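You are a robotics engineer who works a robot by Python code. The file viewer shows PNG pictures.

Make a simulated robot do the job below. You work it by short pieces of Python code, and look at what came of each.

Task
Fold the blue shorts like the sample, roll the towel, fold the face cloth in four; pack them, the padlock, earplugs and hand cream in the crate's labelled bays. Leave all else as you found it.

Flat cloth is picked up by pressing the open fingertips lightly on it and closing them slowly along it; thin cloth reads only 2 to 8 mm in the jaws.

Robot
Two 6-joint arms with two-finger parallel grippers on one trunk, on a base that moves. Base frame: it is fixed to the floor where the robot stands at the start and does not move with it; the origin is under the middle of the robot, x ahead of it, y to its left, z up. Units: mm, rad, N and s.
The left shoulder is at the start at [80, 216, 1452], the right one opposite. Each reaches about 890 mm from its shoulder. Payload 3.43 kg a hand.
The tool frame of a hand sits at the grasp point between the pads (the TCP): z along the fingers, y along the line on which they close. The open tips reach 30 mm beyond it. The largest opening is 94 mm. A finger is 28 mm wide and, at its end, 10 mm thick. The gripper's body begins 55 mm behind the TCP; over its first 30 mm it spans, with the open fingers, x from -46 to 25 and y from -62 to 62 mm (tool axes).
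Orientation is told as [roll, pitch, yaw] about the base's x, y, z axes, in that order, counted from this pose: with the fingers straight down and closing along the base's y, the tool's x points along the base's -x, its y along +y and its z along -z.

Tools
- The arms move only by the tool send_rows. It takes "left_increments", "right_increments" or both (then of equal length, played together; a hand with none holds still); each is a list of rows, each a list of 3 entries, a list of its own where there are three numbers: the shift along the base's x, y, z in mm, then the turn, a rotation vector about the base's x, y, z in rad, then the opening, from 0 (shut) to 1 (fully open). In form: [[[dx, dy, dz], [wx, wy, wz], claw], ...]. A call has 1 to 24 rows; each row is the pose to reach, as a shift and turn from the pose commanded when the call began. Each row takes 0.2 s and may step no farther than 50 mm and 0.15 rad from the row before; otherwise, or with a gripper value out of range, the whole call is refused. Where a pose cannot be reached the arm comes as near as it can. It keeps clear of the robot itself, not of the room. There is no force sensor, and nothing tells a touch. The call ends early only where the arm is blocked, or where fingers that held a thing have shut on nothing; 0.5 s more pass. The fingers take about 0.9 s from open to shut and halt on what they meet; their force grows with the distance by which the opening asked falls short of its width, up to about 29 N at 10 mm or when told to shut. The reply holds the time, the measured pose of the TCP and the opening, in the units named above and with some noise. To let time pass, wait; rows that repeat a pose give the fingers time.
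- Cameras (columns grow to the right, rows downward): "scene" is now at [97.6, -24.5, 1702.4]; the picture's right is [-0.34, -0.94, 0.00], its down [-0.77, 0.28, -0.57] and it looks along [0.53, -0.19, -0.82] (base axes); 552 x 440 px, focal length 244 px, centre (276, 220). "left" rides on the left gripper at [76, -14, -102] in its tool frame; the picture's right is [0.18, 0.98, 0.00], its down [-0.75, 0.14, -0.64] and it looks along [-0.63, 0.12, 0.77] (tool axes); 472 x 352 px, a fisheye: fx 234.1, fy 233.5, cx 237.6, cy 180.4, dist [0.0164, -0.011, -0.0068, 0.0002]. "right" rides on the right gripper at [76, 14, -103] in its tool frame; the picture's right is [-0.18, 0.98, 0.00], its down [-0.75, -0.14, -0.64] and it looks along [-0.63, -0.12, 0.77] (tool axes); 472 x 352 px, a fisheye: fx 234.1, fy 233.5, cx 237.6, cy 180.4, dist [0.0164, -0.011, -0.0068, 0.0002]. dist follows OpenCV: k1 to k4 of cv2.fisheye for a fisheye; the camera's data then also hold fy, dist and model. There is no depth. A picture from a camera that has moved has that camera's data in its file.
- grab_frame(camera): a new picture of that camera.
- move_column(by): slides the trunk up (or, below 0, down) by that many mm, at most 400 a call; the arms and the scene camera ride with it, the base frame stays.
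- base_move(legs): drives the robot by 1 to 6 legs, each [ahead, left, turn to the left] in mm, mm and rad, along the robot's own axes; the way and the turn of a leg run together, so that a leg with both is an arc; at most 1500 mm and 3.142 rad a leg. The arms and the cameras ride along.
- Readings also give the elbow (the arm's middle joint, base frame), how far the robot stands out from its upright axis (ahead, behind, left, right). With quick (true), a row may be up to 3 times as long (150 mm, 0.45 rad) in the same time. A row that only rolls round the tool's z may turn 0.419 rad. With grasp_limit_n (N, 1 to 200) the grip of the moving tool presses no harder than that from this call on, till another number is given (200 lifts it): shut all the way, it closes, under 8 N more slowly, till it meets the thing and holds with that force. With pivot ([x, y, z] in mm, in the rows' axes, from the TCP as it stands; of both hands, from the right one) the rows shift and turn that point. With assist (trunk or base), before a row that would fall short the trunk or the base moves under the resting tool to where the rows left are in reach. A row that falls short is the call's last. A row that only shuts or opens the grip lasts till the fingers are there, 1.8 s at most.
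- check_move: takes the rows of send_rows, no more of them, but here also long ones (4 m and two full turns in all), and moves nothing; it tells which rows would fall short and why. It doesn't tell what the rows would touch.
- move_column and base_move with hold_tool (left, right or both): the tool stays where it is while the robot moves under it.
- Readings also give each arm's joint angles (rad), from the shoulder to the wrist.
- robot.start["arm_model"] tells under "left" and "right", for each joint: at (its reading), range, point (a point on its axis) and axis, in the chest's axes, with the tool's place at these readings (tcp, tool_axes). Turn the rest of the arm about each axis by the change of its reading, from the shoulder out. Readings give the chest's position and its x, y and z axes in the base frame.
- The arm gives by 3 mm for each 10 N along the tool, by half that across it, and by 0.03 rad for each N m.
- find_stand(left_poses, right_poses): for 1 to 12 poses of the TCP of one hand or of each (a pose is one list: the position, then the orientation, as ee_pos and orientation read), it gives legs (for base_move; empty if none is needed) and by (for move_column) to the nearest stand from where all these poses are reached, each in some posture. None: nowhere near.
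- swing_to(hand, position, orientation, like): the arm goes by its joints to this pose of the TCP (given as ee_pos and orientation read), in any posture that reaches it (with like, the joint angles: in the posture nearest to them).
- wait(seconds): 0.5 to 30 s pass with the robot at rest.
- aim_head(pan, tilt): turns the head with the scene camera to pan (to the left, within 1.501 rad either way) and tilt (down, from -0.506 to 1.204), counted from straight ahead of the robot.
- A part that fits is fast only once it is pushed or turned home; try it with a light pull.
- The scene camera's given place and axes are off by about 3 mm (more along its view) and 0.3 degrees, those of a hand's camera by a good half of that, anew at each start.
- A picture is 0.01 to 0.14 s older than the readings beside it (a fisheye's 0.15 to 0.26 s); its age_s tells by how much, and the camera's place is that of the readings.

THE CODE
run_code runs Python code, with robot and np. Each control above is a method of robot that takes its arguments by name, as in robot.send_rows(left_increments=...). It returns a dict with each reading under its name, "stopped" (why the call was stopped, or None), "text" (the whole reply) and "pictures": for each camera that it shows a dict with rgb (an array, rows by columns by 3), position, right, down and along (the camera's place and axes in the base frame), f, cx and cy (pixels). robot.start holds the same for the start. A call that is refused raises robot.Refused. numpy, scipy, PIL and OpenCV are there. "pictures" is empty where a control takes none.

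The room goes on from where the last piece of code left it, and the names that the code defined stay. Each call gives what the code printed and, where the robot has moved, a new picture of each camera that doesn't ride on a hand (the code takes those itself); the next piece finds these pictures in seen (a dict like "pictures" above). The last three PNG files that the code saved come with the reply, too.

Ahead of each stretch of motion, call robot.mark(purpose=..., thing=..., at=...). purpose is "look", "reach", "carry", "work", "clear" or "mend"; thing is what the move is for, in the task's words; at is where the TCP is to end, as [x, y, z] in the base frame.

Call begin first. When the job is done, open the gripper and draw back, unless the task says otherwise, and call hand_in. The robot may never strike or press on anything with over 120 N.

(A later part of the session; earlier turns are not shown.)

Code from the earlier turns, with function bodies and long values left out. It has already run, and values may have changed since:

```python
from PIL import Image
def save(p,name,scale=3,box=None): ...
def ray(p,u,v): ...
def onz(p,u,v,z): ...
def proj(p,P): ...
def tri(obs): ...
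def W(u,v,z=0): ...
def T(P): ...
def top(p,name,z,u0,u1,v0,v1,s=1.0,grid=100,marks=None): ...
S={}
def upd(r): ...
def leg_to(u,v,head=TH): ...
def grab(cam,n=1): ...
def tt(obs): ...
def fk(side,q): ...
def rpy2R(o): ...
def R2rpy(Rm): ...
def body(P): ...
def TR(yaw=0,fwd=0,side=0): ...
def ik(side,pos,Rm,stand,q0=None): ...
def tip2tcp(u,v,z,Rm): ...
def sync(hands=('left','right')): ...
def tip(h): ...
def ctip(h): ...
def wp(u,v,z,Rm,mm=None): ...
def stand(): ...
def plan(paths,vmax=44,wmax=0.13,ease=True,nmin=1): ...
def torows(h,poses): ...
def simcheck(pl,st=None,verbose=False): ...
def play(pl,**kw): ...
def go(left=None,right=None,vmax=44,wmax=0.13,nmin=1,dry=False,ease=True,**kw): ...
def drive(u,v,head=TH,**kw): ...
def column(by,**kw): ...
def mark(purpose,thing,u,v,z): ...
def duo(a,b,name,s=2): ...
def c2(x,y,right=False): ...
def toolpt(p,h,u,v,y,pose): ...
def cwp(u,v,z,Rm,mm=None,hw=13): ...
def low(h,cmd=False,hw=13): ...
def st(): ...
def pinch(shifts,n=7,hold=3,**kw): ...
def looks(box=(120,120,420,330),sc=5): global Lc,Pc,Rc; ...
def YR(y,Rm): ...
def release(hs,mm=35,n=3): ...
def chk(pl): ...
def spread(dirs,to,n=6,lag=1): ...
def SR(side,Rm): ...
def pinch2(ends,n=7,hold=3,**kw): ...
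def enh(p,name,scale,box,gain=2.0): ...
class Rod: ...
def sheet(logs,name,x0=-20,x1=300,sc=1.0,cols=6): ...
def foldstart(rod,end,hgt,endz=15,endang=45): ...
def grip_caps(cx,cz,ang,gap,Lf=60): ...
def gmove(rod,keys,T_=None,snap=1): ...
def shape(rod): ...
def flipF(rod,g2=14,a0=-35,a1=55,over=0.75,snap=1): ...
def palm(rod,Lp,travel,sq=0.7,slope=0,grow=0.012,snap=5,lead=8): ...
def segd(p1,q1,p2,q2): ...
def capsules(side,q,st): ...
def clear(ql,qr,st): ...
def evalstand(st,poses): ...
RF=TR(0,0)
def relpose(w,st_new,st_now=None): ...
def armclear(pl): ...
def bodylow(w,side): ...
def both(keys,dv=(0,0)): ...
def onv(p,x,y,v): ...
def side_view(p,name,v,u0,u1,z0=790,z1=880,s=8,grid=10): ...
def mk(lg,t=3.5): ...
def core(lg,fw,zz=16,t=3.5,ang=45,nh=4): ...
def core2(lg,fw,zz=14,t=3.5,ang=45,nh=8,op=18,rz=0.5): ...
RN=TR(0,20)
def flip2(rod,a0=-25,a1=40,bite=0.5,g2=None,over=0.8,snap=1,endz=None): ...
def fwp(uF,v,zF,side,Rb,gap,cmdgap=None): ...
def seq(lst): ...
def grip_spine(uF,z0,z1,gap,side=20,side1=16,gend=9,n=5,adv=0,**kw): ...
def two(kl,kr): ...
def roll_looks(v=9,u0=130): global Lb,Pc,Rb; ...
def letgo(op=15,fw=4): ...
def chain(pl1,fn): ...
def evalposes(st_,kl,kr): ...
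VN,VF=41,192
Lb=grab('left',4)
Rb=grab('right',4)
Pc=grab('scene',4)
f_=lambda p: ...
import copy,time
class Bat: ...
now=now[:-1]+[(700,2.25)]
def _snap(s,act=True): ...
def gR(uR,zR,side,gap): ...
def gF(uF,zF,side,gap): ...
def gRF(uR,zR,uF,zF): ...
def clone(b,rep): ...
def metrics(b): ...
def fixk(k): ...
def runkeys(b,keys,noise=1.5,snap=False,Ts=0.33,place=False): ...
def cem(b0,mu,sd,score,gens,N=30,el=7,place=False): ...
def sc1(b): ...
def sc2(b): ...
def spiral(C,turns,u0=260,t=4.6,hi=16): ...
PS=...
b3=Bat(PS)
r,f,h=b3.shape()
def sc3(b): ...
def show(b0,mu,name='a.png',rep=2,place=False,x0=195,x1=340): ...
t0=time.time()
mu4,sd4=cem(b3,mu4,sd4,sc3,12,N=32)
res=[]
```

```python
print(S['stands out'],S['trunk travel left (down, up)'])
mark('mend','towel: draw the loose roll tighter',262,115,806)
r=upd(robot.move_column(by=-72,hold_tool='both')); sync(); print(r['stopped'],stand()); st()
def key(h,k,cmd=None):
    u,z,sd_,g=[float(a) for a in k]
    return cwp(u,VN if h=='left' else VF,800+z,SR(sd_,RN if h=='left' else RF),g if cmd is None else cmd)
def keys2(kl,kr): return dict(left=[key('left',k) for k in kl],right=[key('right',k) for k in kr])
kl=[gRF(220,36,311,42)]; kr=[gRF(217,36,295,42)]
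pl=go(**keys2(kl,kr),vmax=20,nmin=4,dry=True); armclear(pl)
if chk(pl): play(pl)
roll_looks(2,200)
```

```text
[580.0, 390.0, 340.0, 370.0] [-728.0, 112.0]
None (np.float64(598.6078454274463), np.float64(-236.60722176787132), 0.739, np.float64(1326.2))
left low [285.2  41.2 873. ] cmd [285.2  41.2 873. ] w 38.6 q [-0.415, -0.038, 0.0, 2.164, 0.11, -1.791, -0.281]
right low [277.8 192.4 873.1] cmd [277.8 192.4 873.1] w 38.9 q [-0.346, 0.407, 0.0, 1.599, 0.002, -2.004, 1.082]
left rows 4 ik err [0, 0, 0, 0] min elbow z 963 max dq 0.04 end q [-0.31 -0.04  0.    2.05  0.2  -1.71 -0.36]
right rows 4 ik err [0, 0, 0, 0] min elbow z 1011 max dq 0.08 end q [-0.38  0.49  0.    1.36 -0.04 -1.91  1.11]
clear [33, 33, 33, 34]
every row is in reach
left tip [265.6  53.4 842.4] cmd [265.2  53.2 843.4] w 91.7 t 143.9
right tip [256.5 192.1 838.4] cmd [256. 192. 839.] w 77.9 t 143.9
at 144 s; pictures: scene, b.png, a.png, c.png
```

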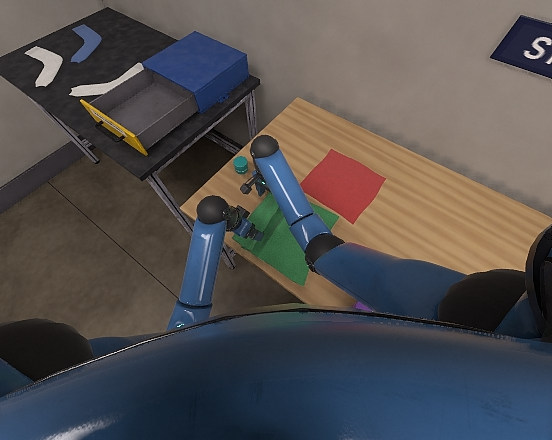

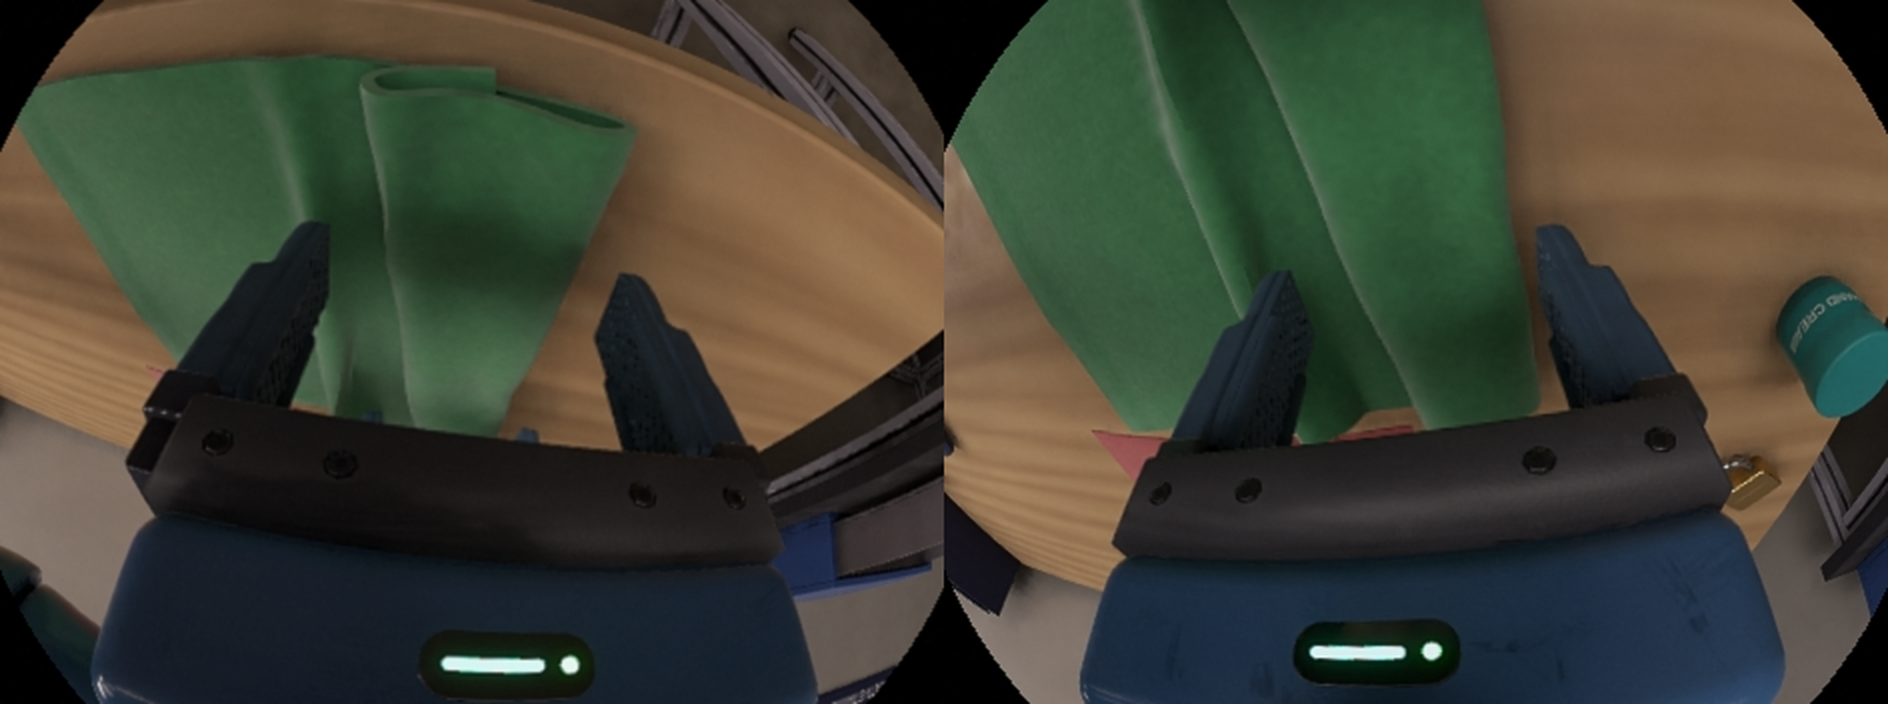

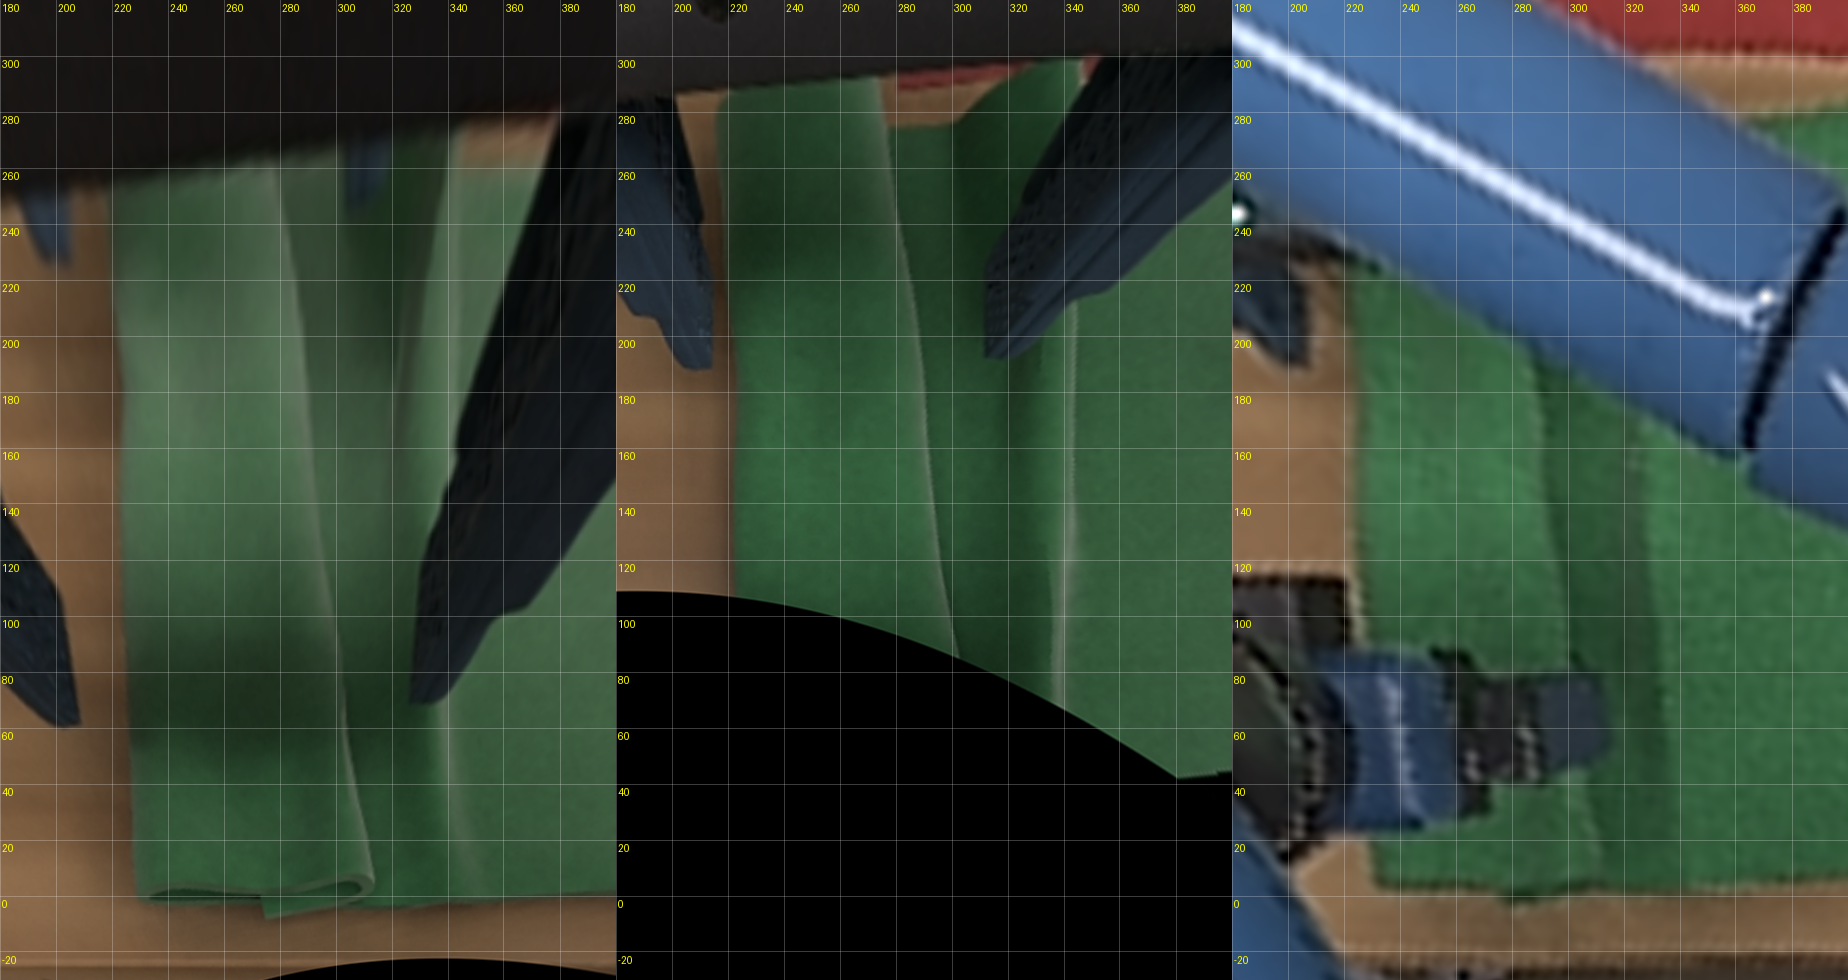

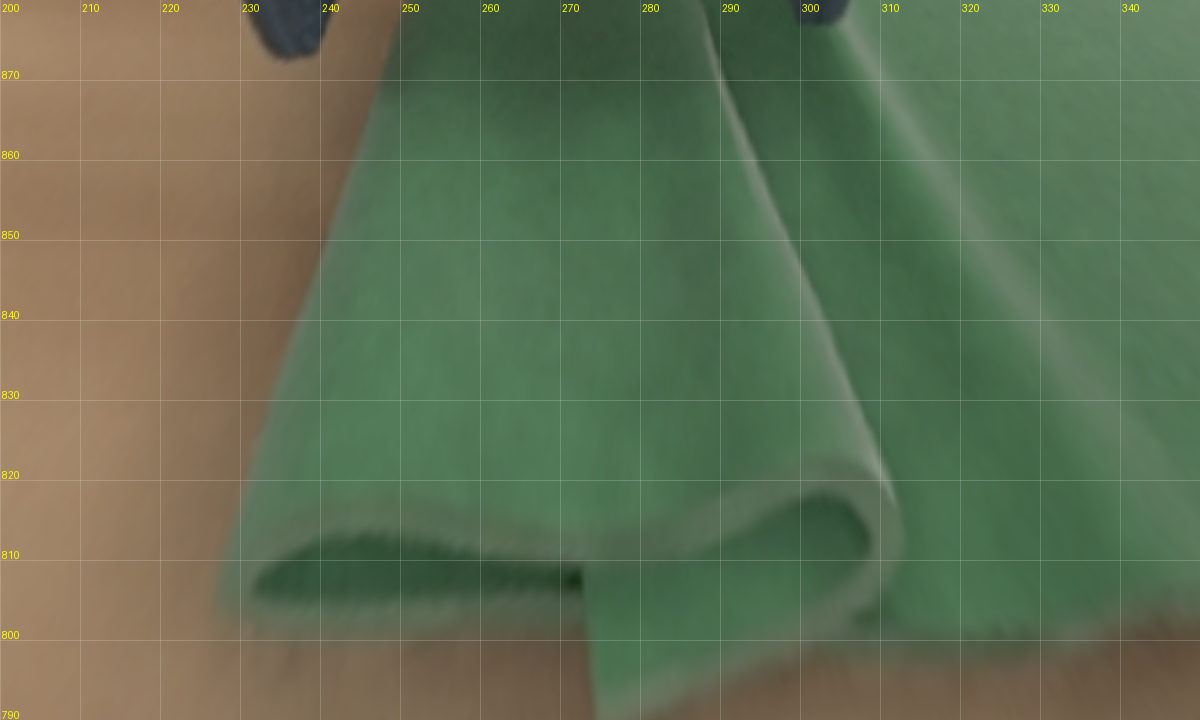

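```python
def lin(h,k0,k1,n):
    return [key(h,np.array(k0)+(np.array(k1)-np.array(k0))*(i+1)/n) for i in range(n)]
def linRF(h,a,b,n):
    return [key(h,gRF(*(np.array(a,float)+(np.array(b,float)-np.array(a,float))*(i+1)/n))) for i in range(n)]
p1=go(**keys2([gRF(221,1.0,309,7.5)],[gRF(218,1.0,293,7.5)]),vmax=14,dry=True)
p2={'left':[p1['left'][-1]]+linRF('left',(221,1,309,7.5),(221,1,269,7.7),6),'right':[p1['right'][-1]]+linRF('right',(218,1,293,7.5),(218,1,274,7.7),6)}
pl={h:p1[h]+p2[h] for h in p1}
if chk(pl): play(pl)
st(); roll_looks(2,200)
```

```text
left rows 4 ik err [0, 0, 0, 0] min elbow z 962 max dq 0.04 end q [-0.31 -0.07  0.    1.96  0.21 -1.6  -0.38]
right rows 4 ik err [0, 0, 0, 0] min elbow z 1022 max dq 0.04 end q [-0.39  0.48  0.    1.25 -0.04 -1.81  1.12]
every row is in reach
left tip [245.5  52.8 809.3] cmd [244.4  53.2 808.8] w 47.9 t 146.4
right tip [248.2 191.7 805.1] cmd [246.  192.  804.4] w 56.1 t 146.4
left low [246.1  40.6 804.9] cmd [245.   41.  804.4] w 47.9 q [-0.213, -0.023, 0.0, 1.913, 0.29, -1.644, -0.447]
right low [248.2 191.7 805.1] cmd [246.  192.  804.4] w 56.1 q [-0.396, 0.532, 0.0, 1.171, -0.049, -1.817, 1.127]
at 146 s; pictures: scene, b.png, a.png, c.png
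```

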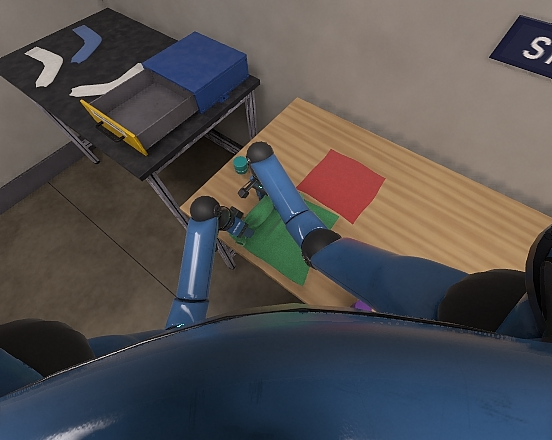

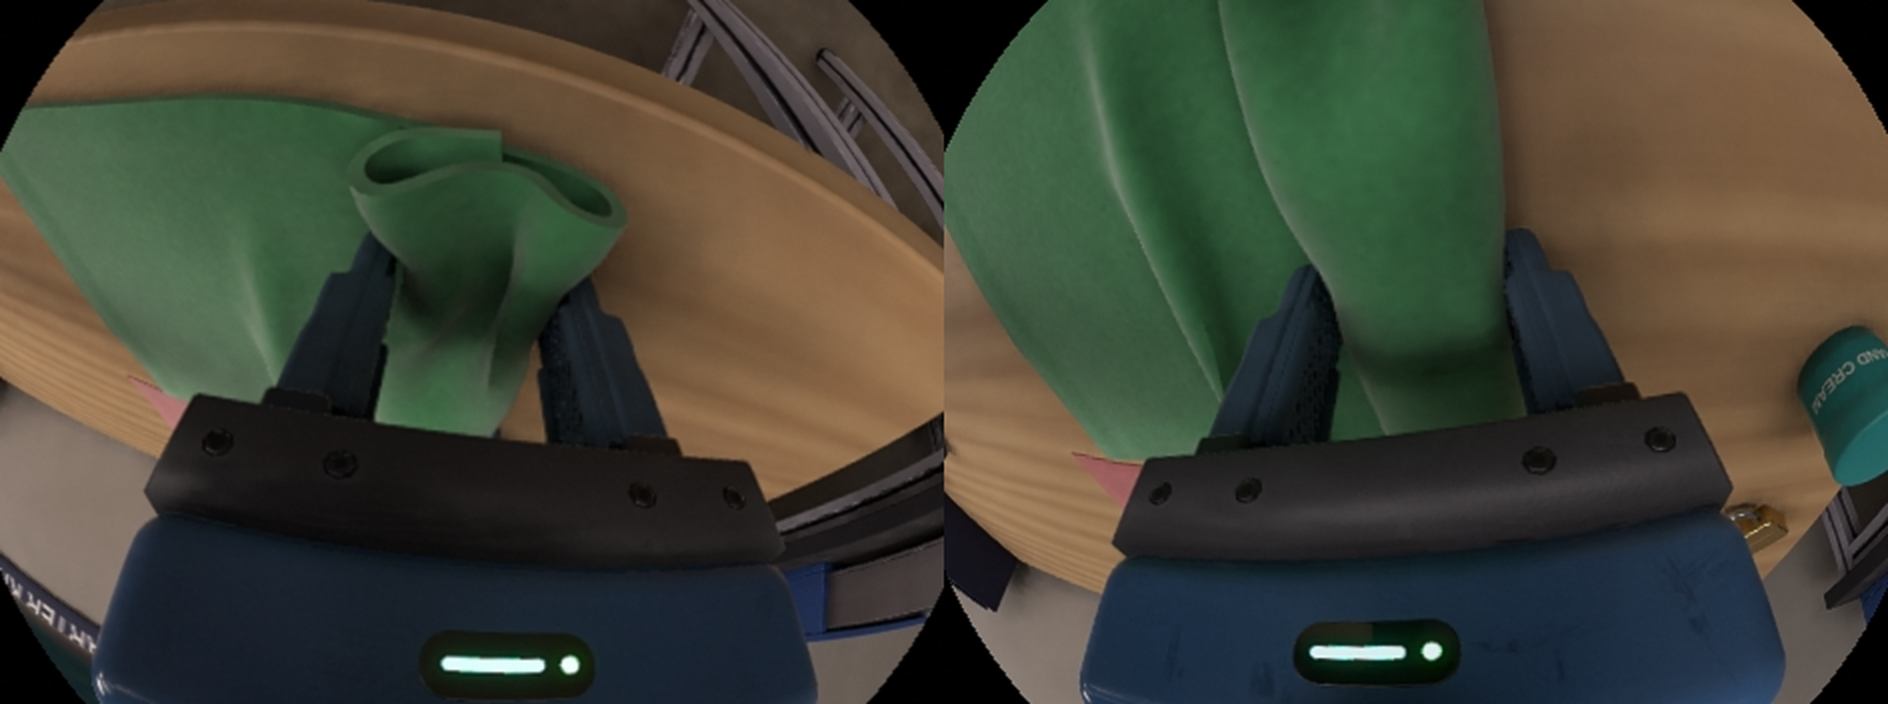

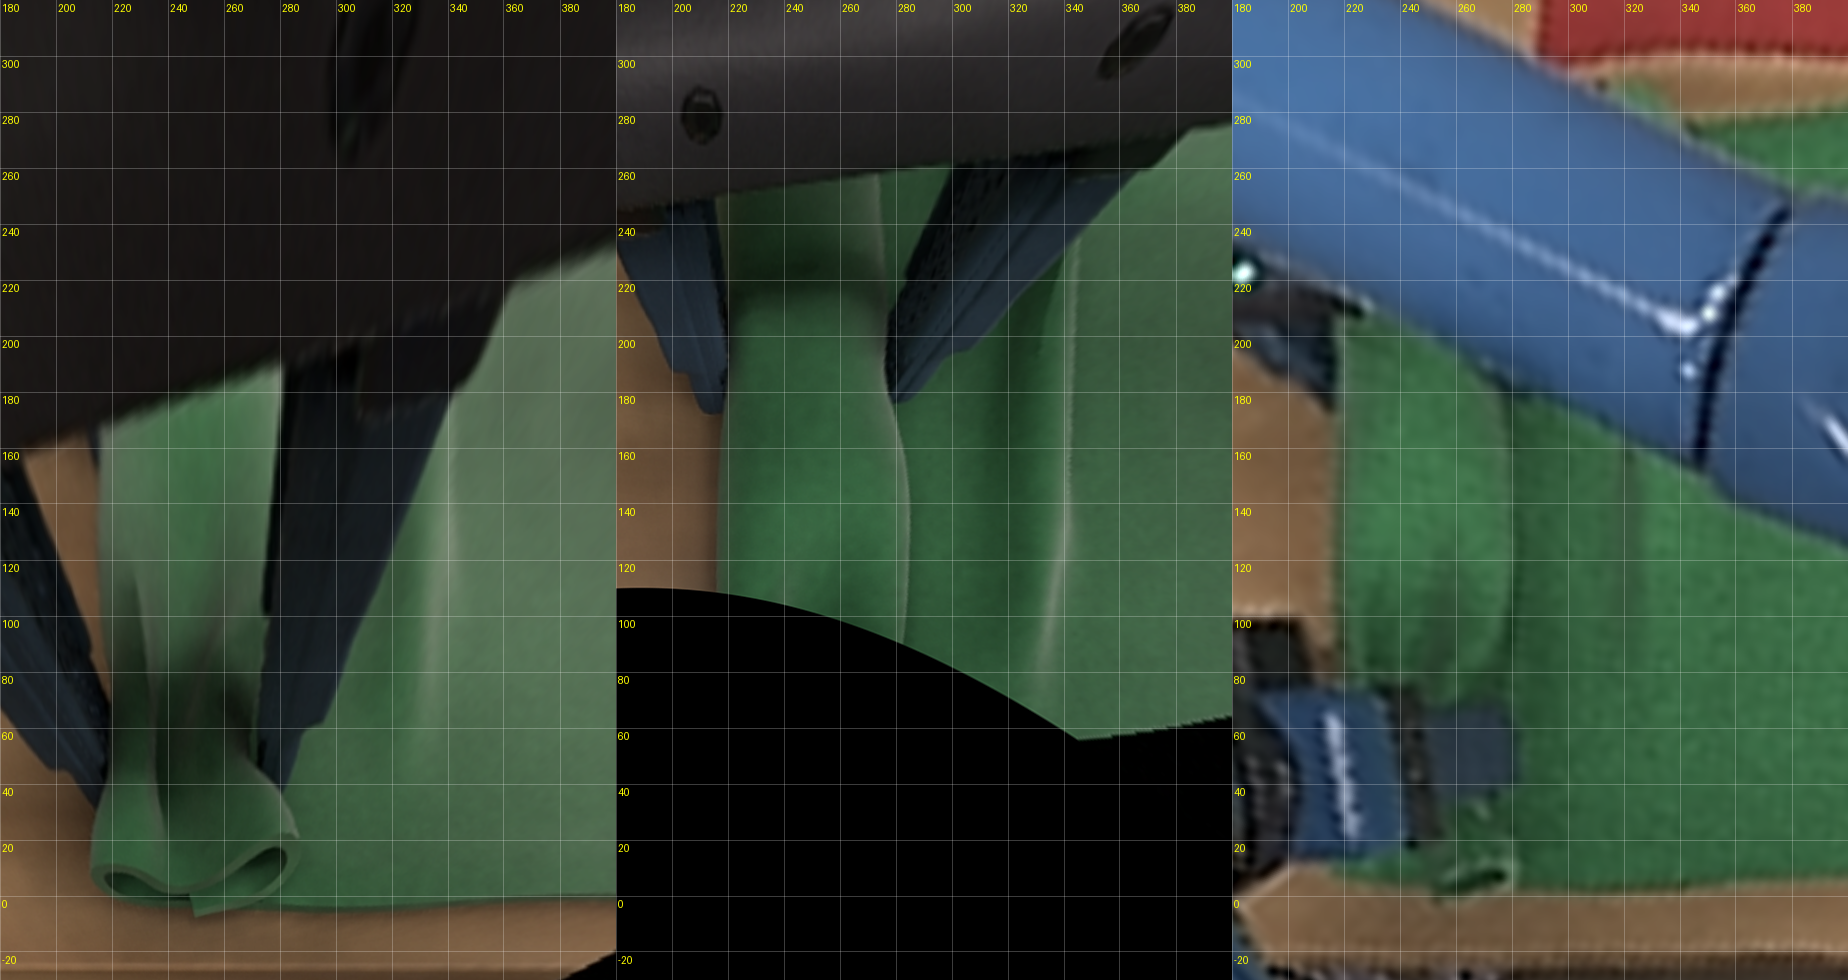

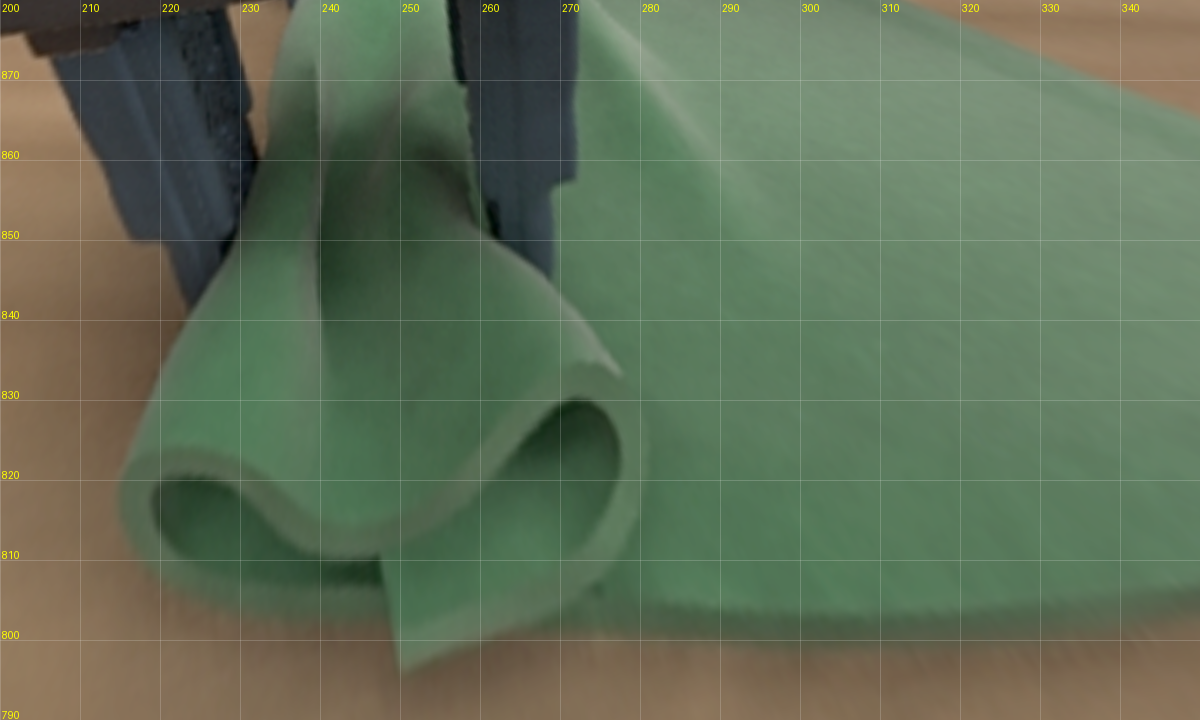

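```python
f_=lambda p: top(p,None,805,180,560,-40,330,1.65,20)
Image.fromarray(np.hstack([f_(Lb),f_(Rb),f_(Pc)])).save('a.png')
save(Pc,'c.png',10,(210,170,340,290))
```

```text
at 146 s; pictures: a.png, c.png
```

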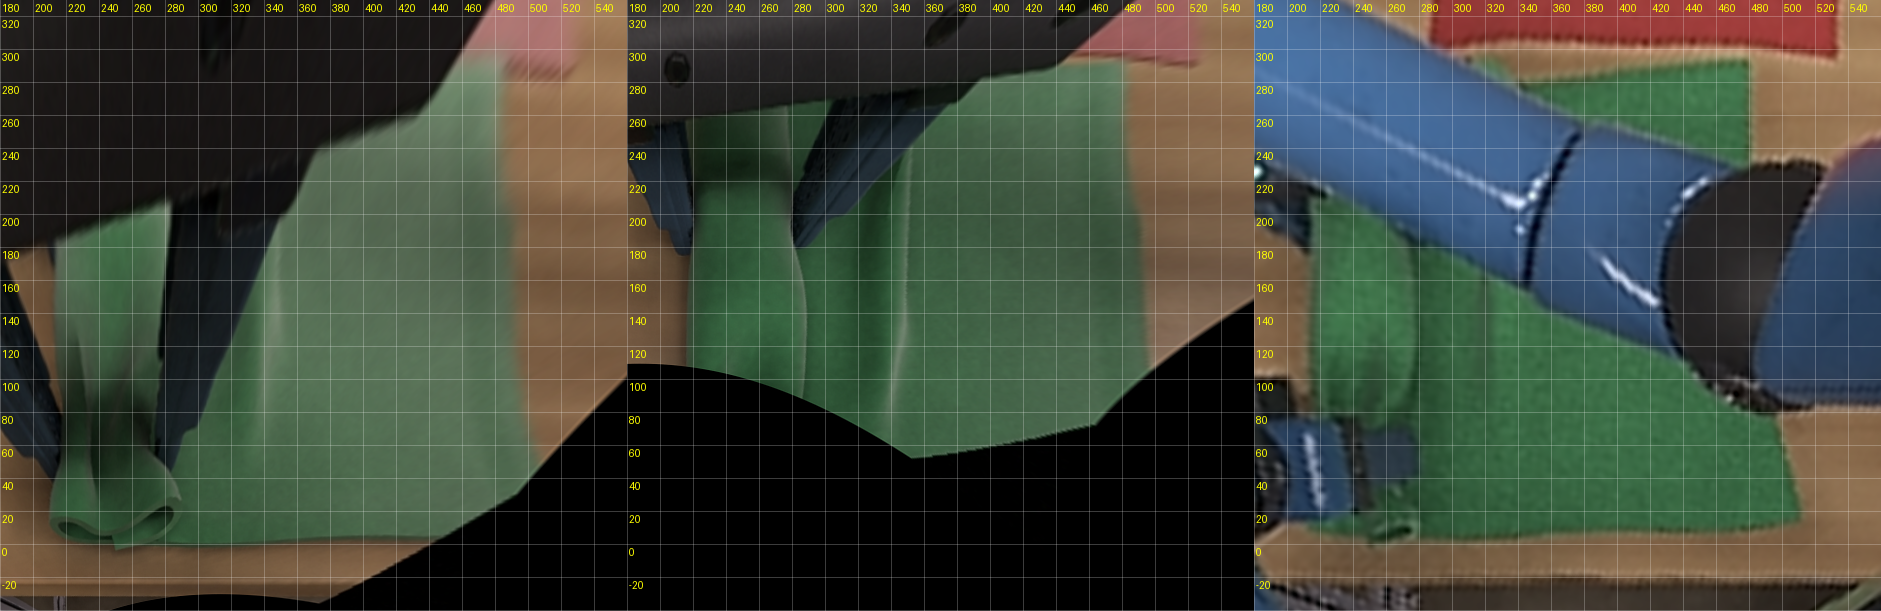

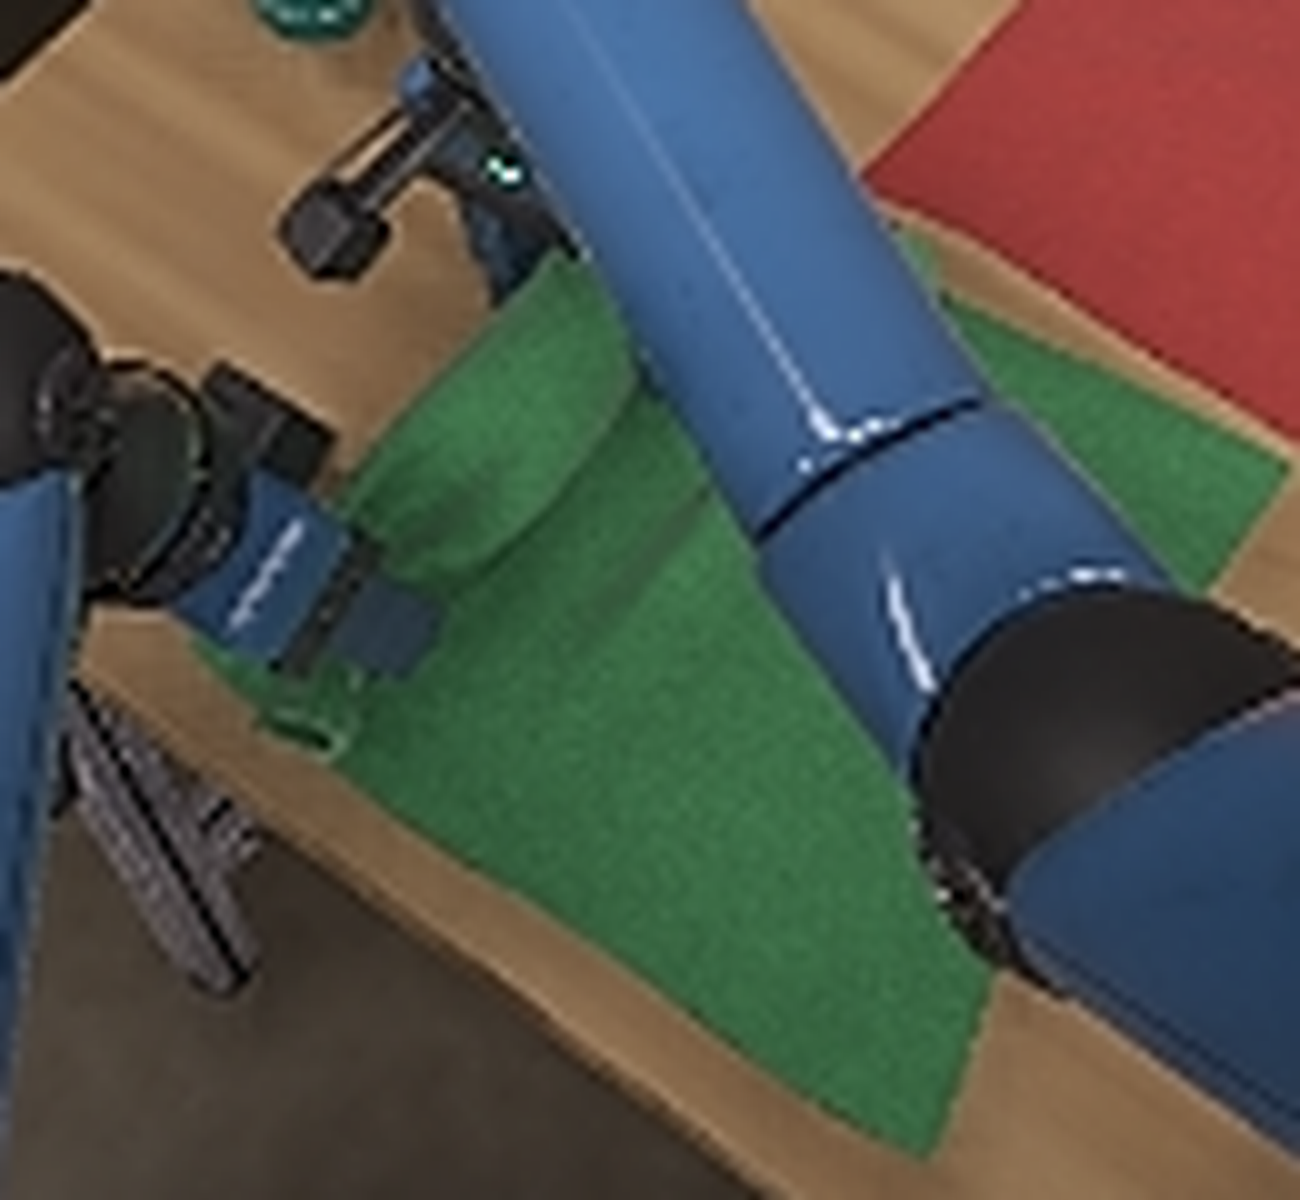

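```python
pl={'left':linRF('left',(221,1,269,7.7),(221,1,259,7.7),2)+[key('left',gRF(221,1,259,7.7))]+linRF('left',(221,1,259,7.7),(226,6,280,8),3)+linRF('left',(226,6,280,8),(227,7,294,13),2),
    'right':linRF('right',(218,1,274,7.7),(218,1,267,7.7),2)+[key('right',gRF(218,1,267,7.7))]+linRF('right',(218,1,267,7.7),(223,6,280,8),3)+linRF('right',(223,6,280,8),(224,7,291,13),2)}
if chk(pl): play(pl)
st(); roll_looks(2,200)
```

```text
every row is in reach
left tip [260.3  53.3 813.9] cmd [260.1  53.2 814.4] w 67.3 t 148.5
right tip [257.9 192.2 809.1] cmd [257.5 192.  810. ] w 67.3 t 148.5
left low [260.7  41.1 809.5] cmd [260.5  41.  810. ] w 67.3 q [-0.288, -0.051, 0.0, 1.965, 0.223, -1.632, -0.391]
right low [257.9 192.2 809.1] cmd [257.5 192.  810. ] w 67.3 q [-0.382, 0.476, 0.0, 1.279, -0.038, -1.836, 1.114]
at 148 s; pictures: scene, b.png, a.png, c.png
```

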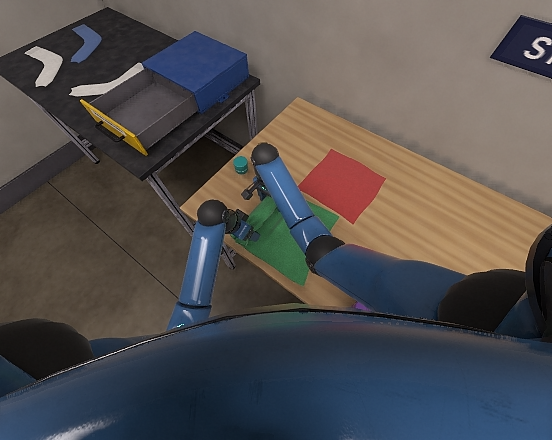

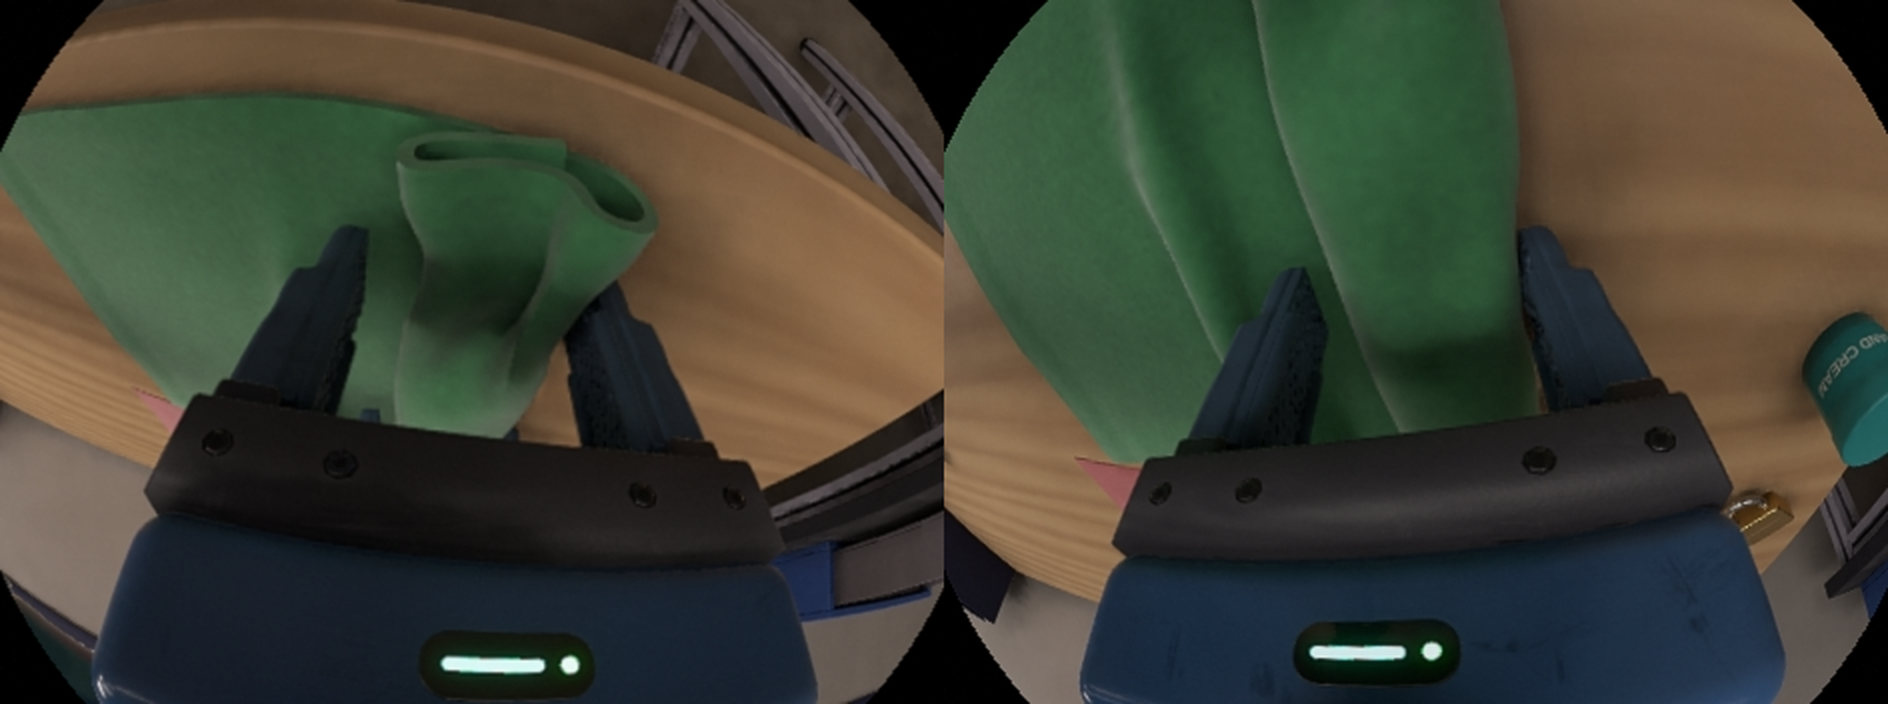

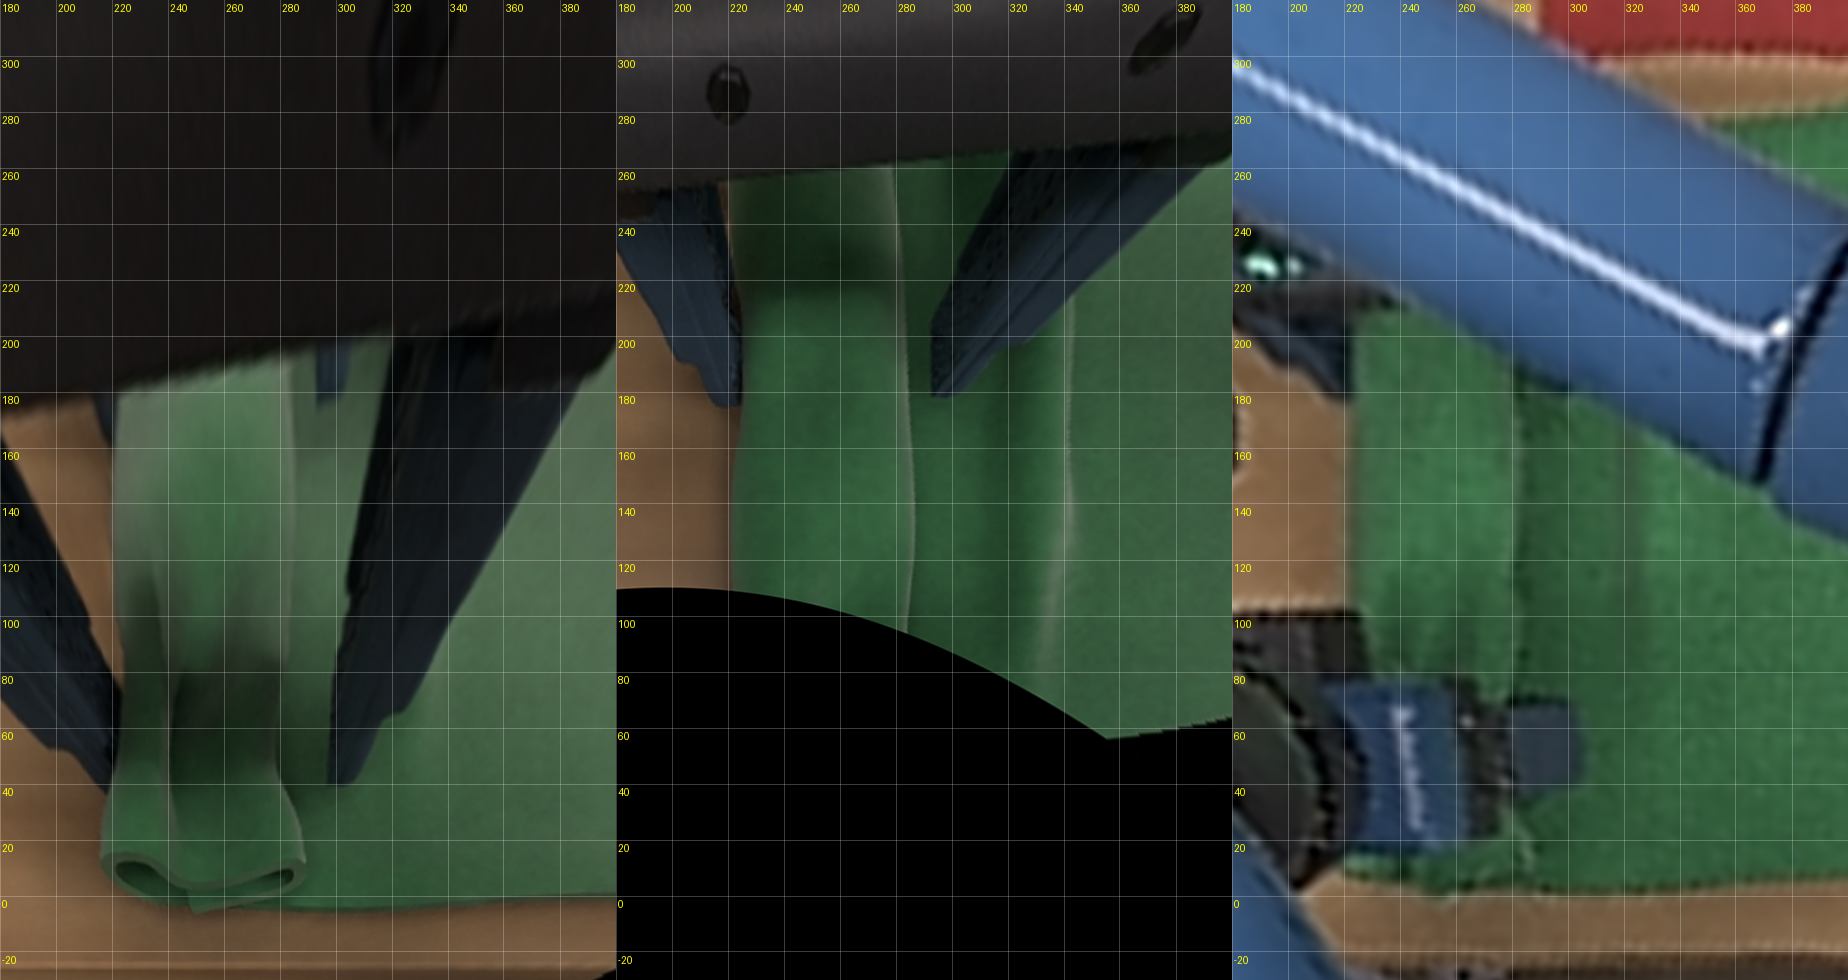

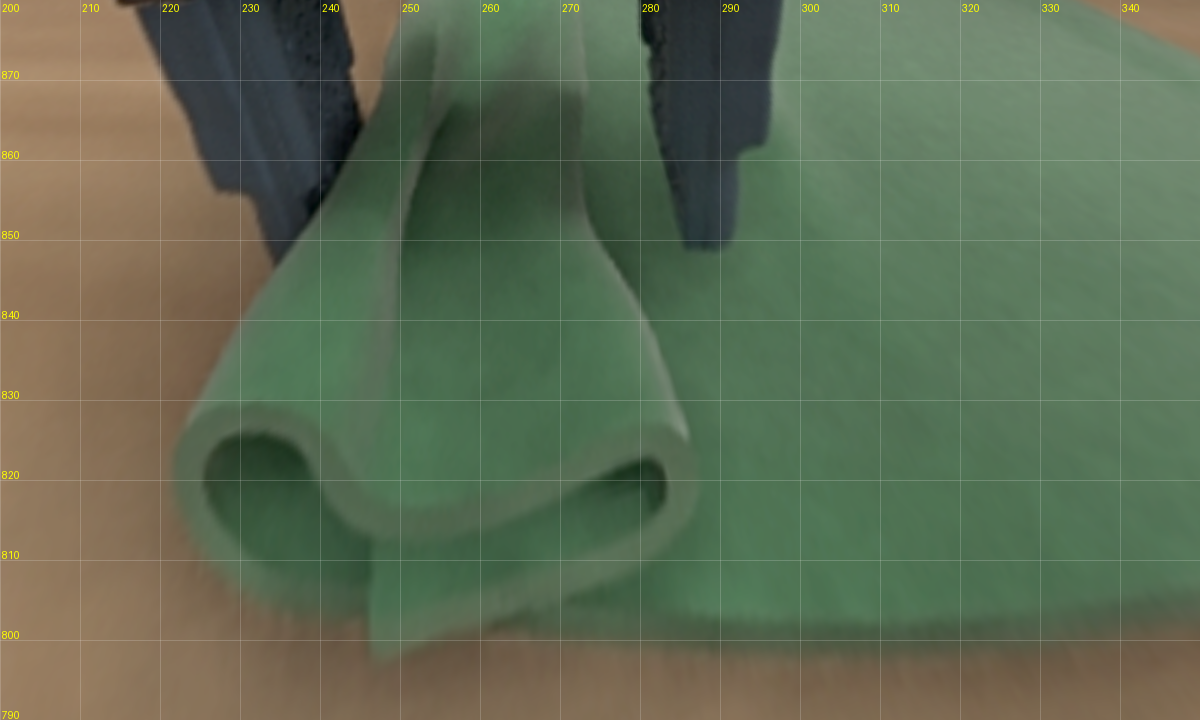

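```python
PS=[dict(lg=12.5,mt=.3,mf=2),dict(lg=13.5,mt=.45,mc=.7,mf=2),dict(lg=14.5,mt=.35,mc=.9,mf=1.2),dict(lg=13.5,mc=1.0,mt=.4,mf=2.5)]
def wsh(tp): return [(tp,7),(262,7),(274,9),(277,16),(272,22),(262,18),(252,13),(246,14),(242,24),(238,33),(232,33),(229.5,22),(229.5,10),(234,3),(245,2.25),(700,2.25)]
b4=Bat(PS)
for k,tp in enumerate((234,240,237,243)): b4.setshape(wsh(tp),k)
b4.place(gRF(227,7,294,13)); b4.move(b4.g,0.6); b4.r0=np.full(4,225.)
b4.draw('c.png',sc=2,hh=60,x0=205,x1=330)
mu5=np.vstack([gRF(8,14,70,24),fixk(mu4)]); 
bb=show(b4,mu5,'b.png',2,False,215,385)
```

```text
[[  1.5   1.5   1.6   1.5   1.5   1.5   1.6   1.5]
 [ 64.3  66.5  66.7  64.7  68.2  64.3  66.5  69.4]
 [ 24.2  22.   24.3  23.   20.9  24.5  24.3  21.1]
 [  0.3   0.1   0.    0.1   0.1   0.2   0.    0.1]
 [ -0.   -0.   -0.   -0.   -0.   -0.   -0.   -0. ]
 [230.  240.  260.  240.  240.  240.  260.  240. ]]
at 148 s; pictures: c.png, b.png
```

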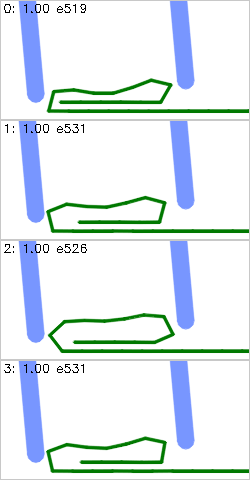

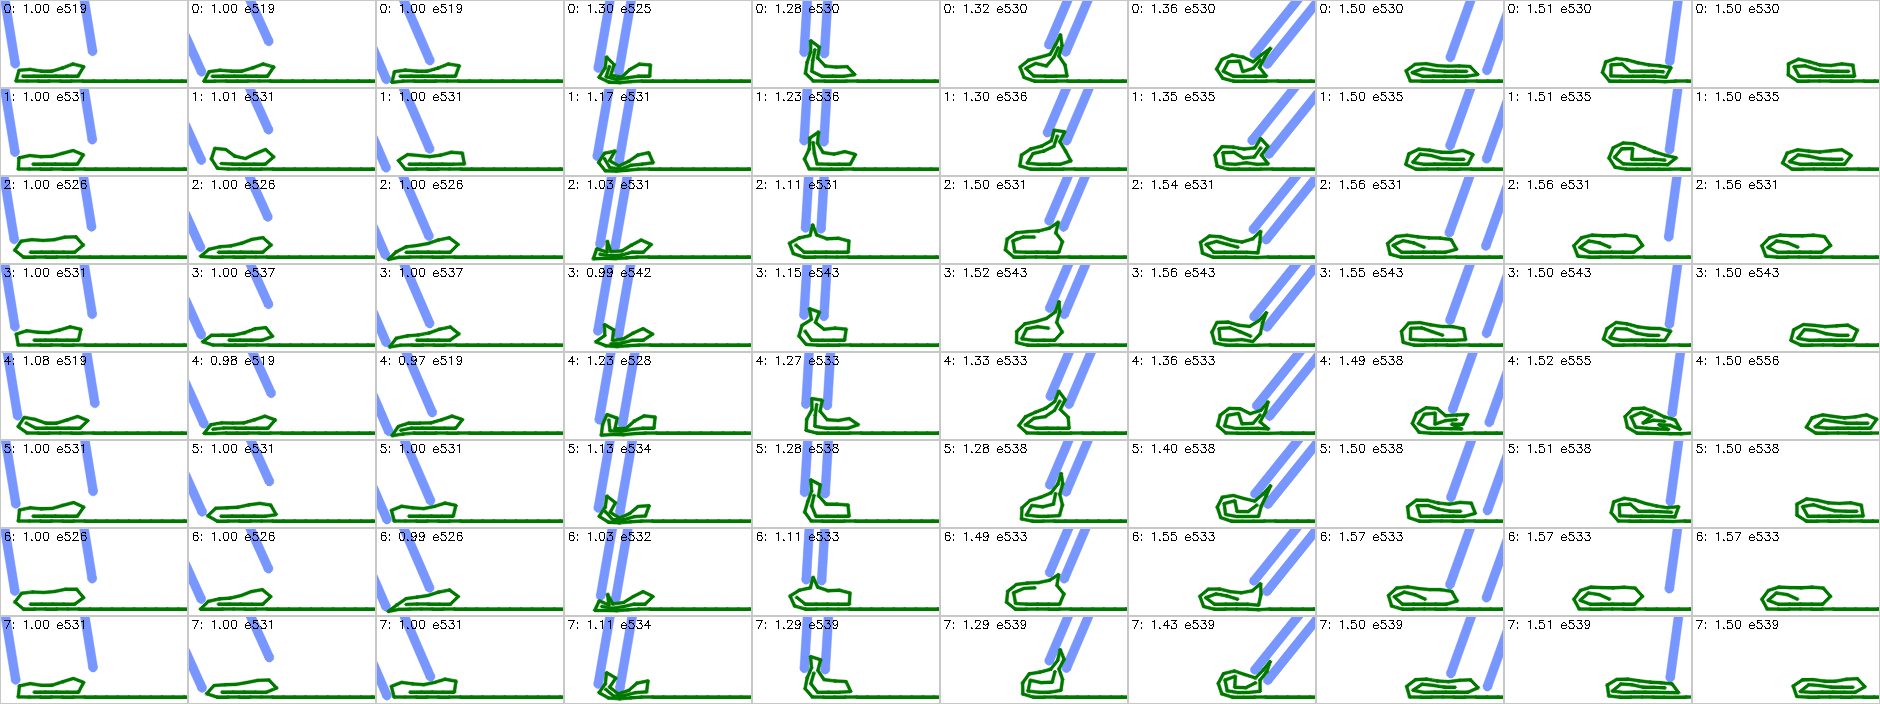

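```python
mark('work','towel: roll',254,115,809)
def off(k,r): return np.array(k,float)+[r,0,0,0]
def closing(h,k1,k2,n=6,hold=2):
    k1=np.array(k1,float);k2=np.array(k2,float); rows=[]
    for i in range(1,n+1):
        tl=np.clip((i-0.6)/(n-0.6),0,1); rows.append(key(h,k1+(k2-k1)*tl,max(0,k1[3]*(1-i/n))))
    return rows+[rows[-1]]*hold
RR={'left':225,'right':222}
ka=gRF(4,7,68,30); k0=gRF(7,8,60,32); k1=gRF(4,1.2,37,15); k2=(30,9.3,-8,7)
p1=go(**{h:[key(h,off(k,RR[h])) for k in (ka,k0,k1)] for h in RR},vmax=14,wmax=0.11,dry=True)
pl={h:p1[h]+closing(h,off(k1,RR[h]),off(k2,RR[h])) for h in RR}
simcheck(pl); armclear(pl)
if chk(pl): play(pl)
st(); roll_looks(2,200)
```

```text
left rows 6 ik err [0, 0, 0, 0, 0, 0] min elbow z 963 max dq 0.09 end q [-0.08  0.05  0.    1.79  0.53 -1.76 -0.46]
right rows 6 ik err [0, 0, 0, 0, 0, 0] min elbow z 1028 max dq 0.21 end q [-0.45  0.8   0.    0.65 -0.15 -1.81  1.18]
left rows 14 ik err [0, 0, 0, 0, 0, 0, 0, 0, 0, 0, 0, 0, 0, 0] min elbow z 962 max dq 0.11 end q [-0.42 -0.1   0.    2.01 -0.02 -1.53 -0.35]
right rows 14 ik err [0, 0, 0, 0, 0, 0, 0, 0, 0, 0, 0, 0, 0, 0] min elbow z 999 max dq 0.21 end q [-0.34  0.35  0.    1.47  0.07 -1.7   1.09]
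clear [31, 31, 31, 31, 31, 31, 31, 31, 31, 31, 31, 31, 31, 31]
every row is in reach
left tip [256.2  53.2 815.8] cmd [255.6  53.2 813.7] w 7.9 t 151.3
right tip [251.2 191.2 812.4] cmd [252.  192.  809.3] w 7.3 t 151.3
left low [255.5  41.  811.4] cmd [255.   41.  809.3] w 7.9 q [-0.419, -0.101, 0.0, 2.014, -0.019, -1.534, -0.351]
right low [251.2 191.2 812.4] cmd [252.  192.  809.3] w 7.3 q [-0.342, 0.354, 0.0, 1.475, 0.066, -1.707, 1.094]
at 151 s; pictures: scene, b.png, a.png, c.png
```

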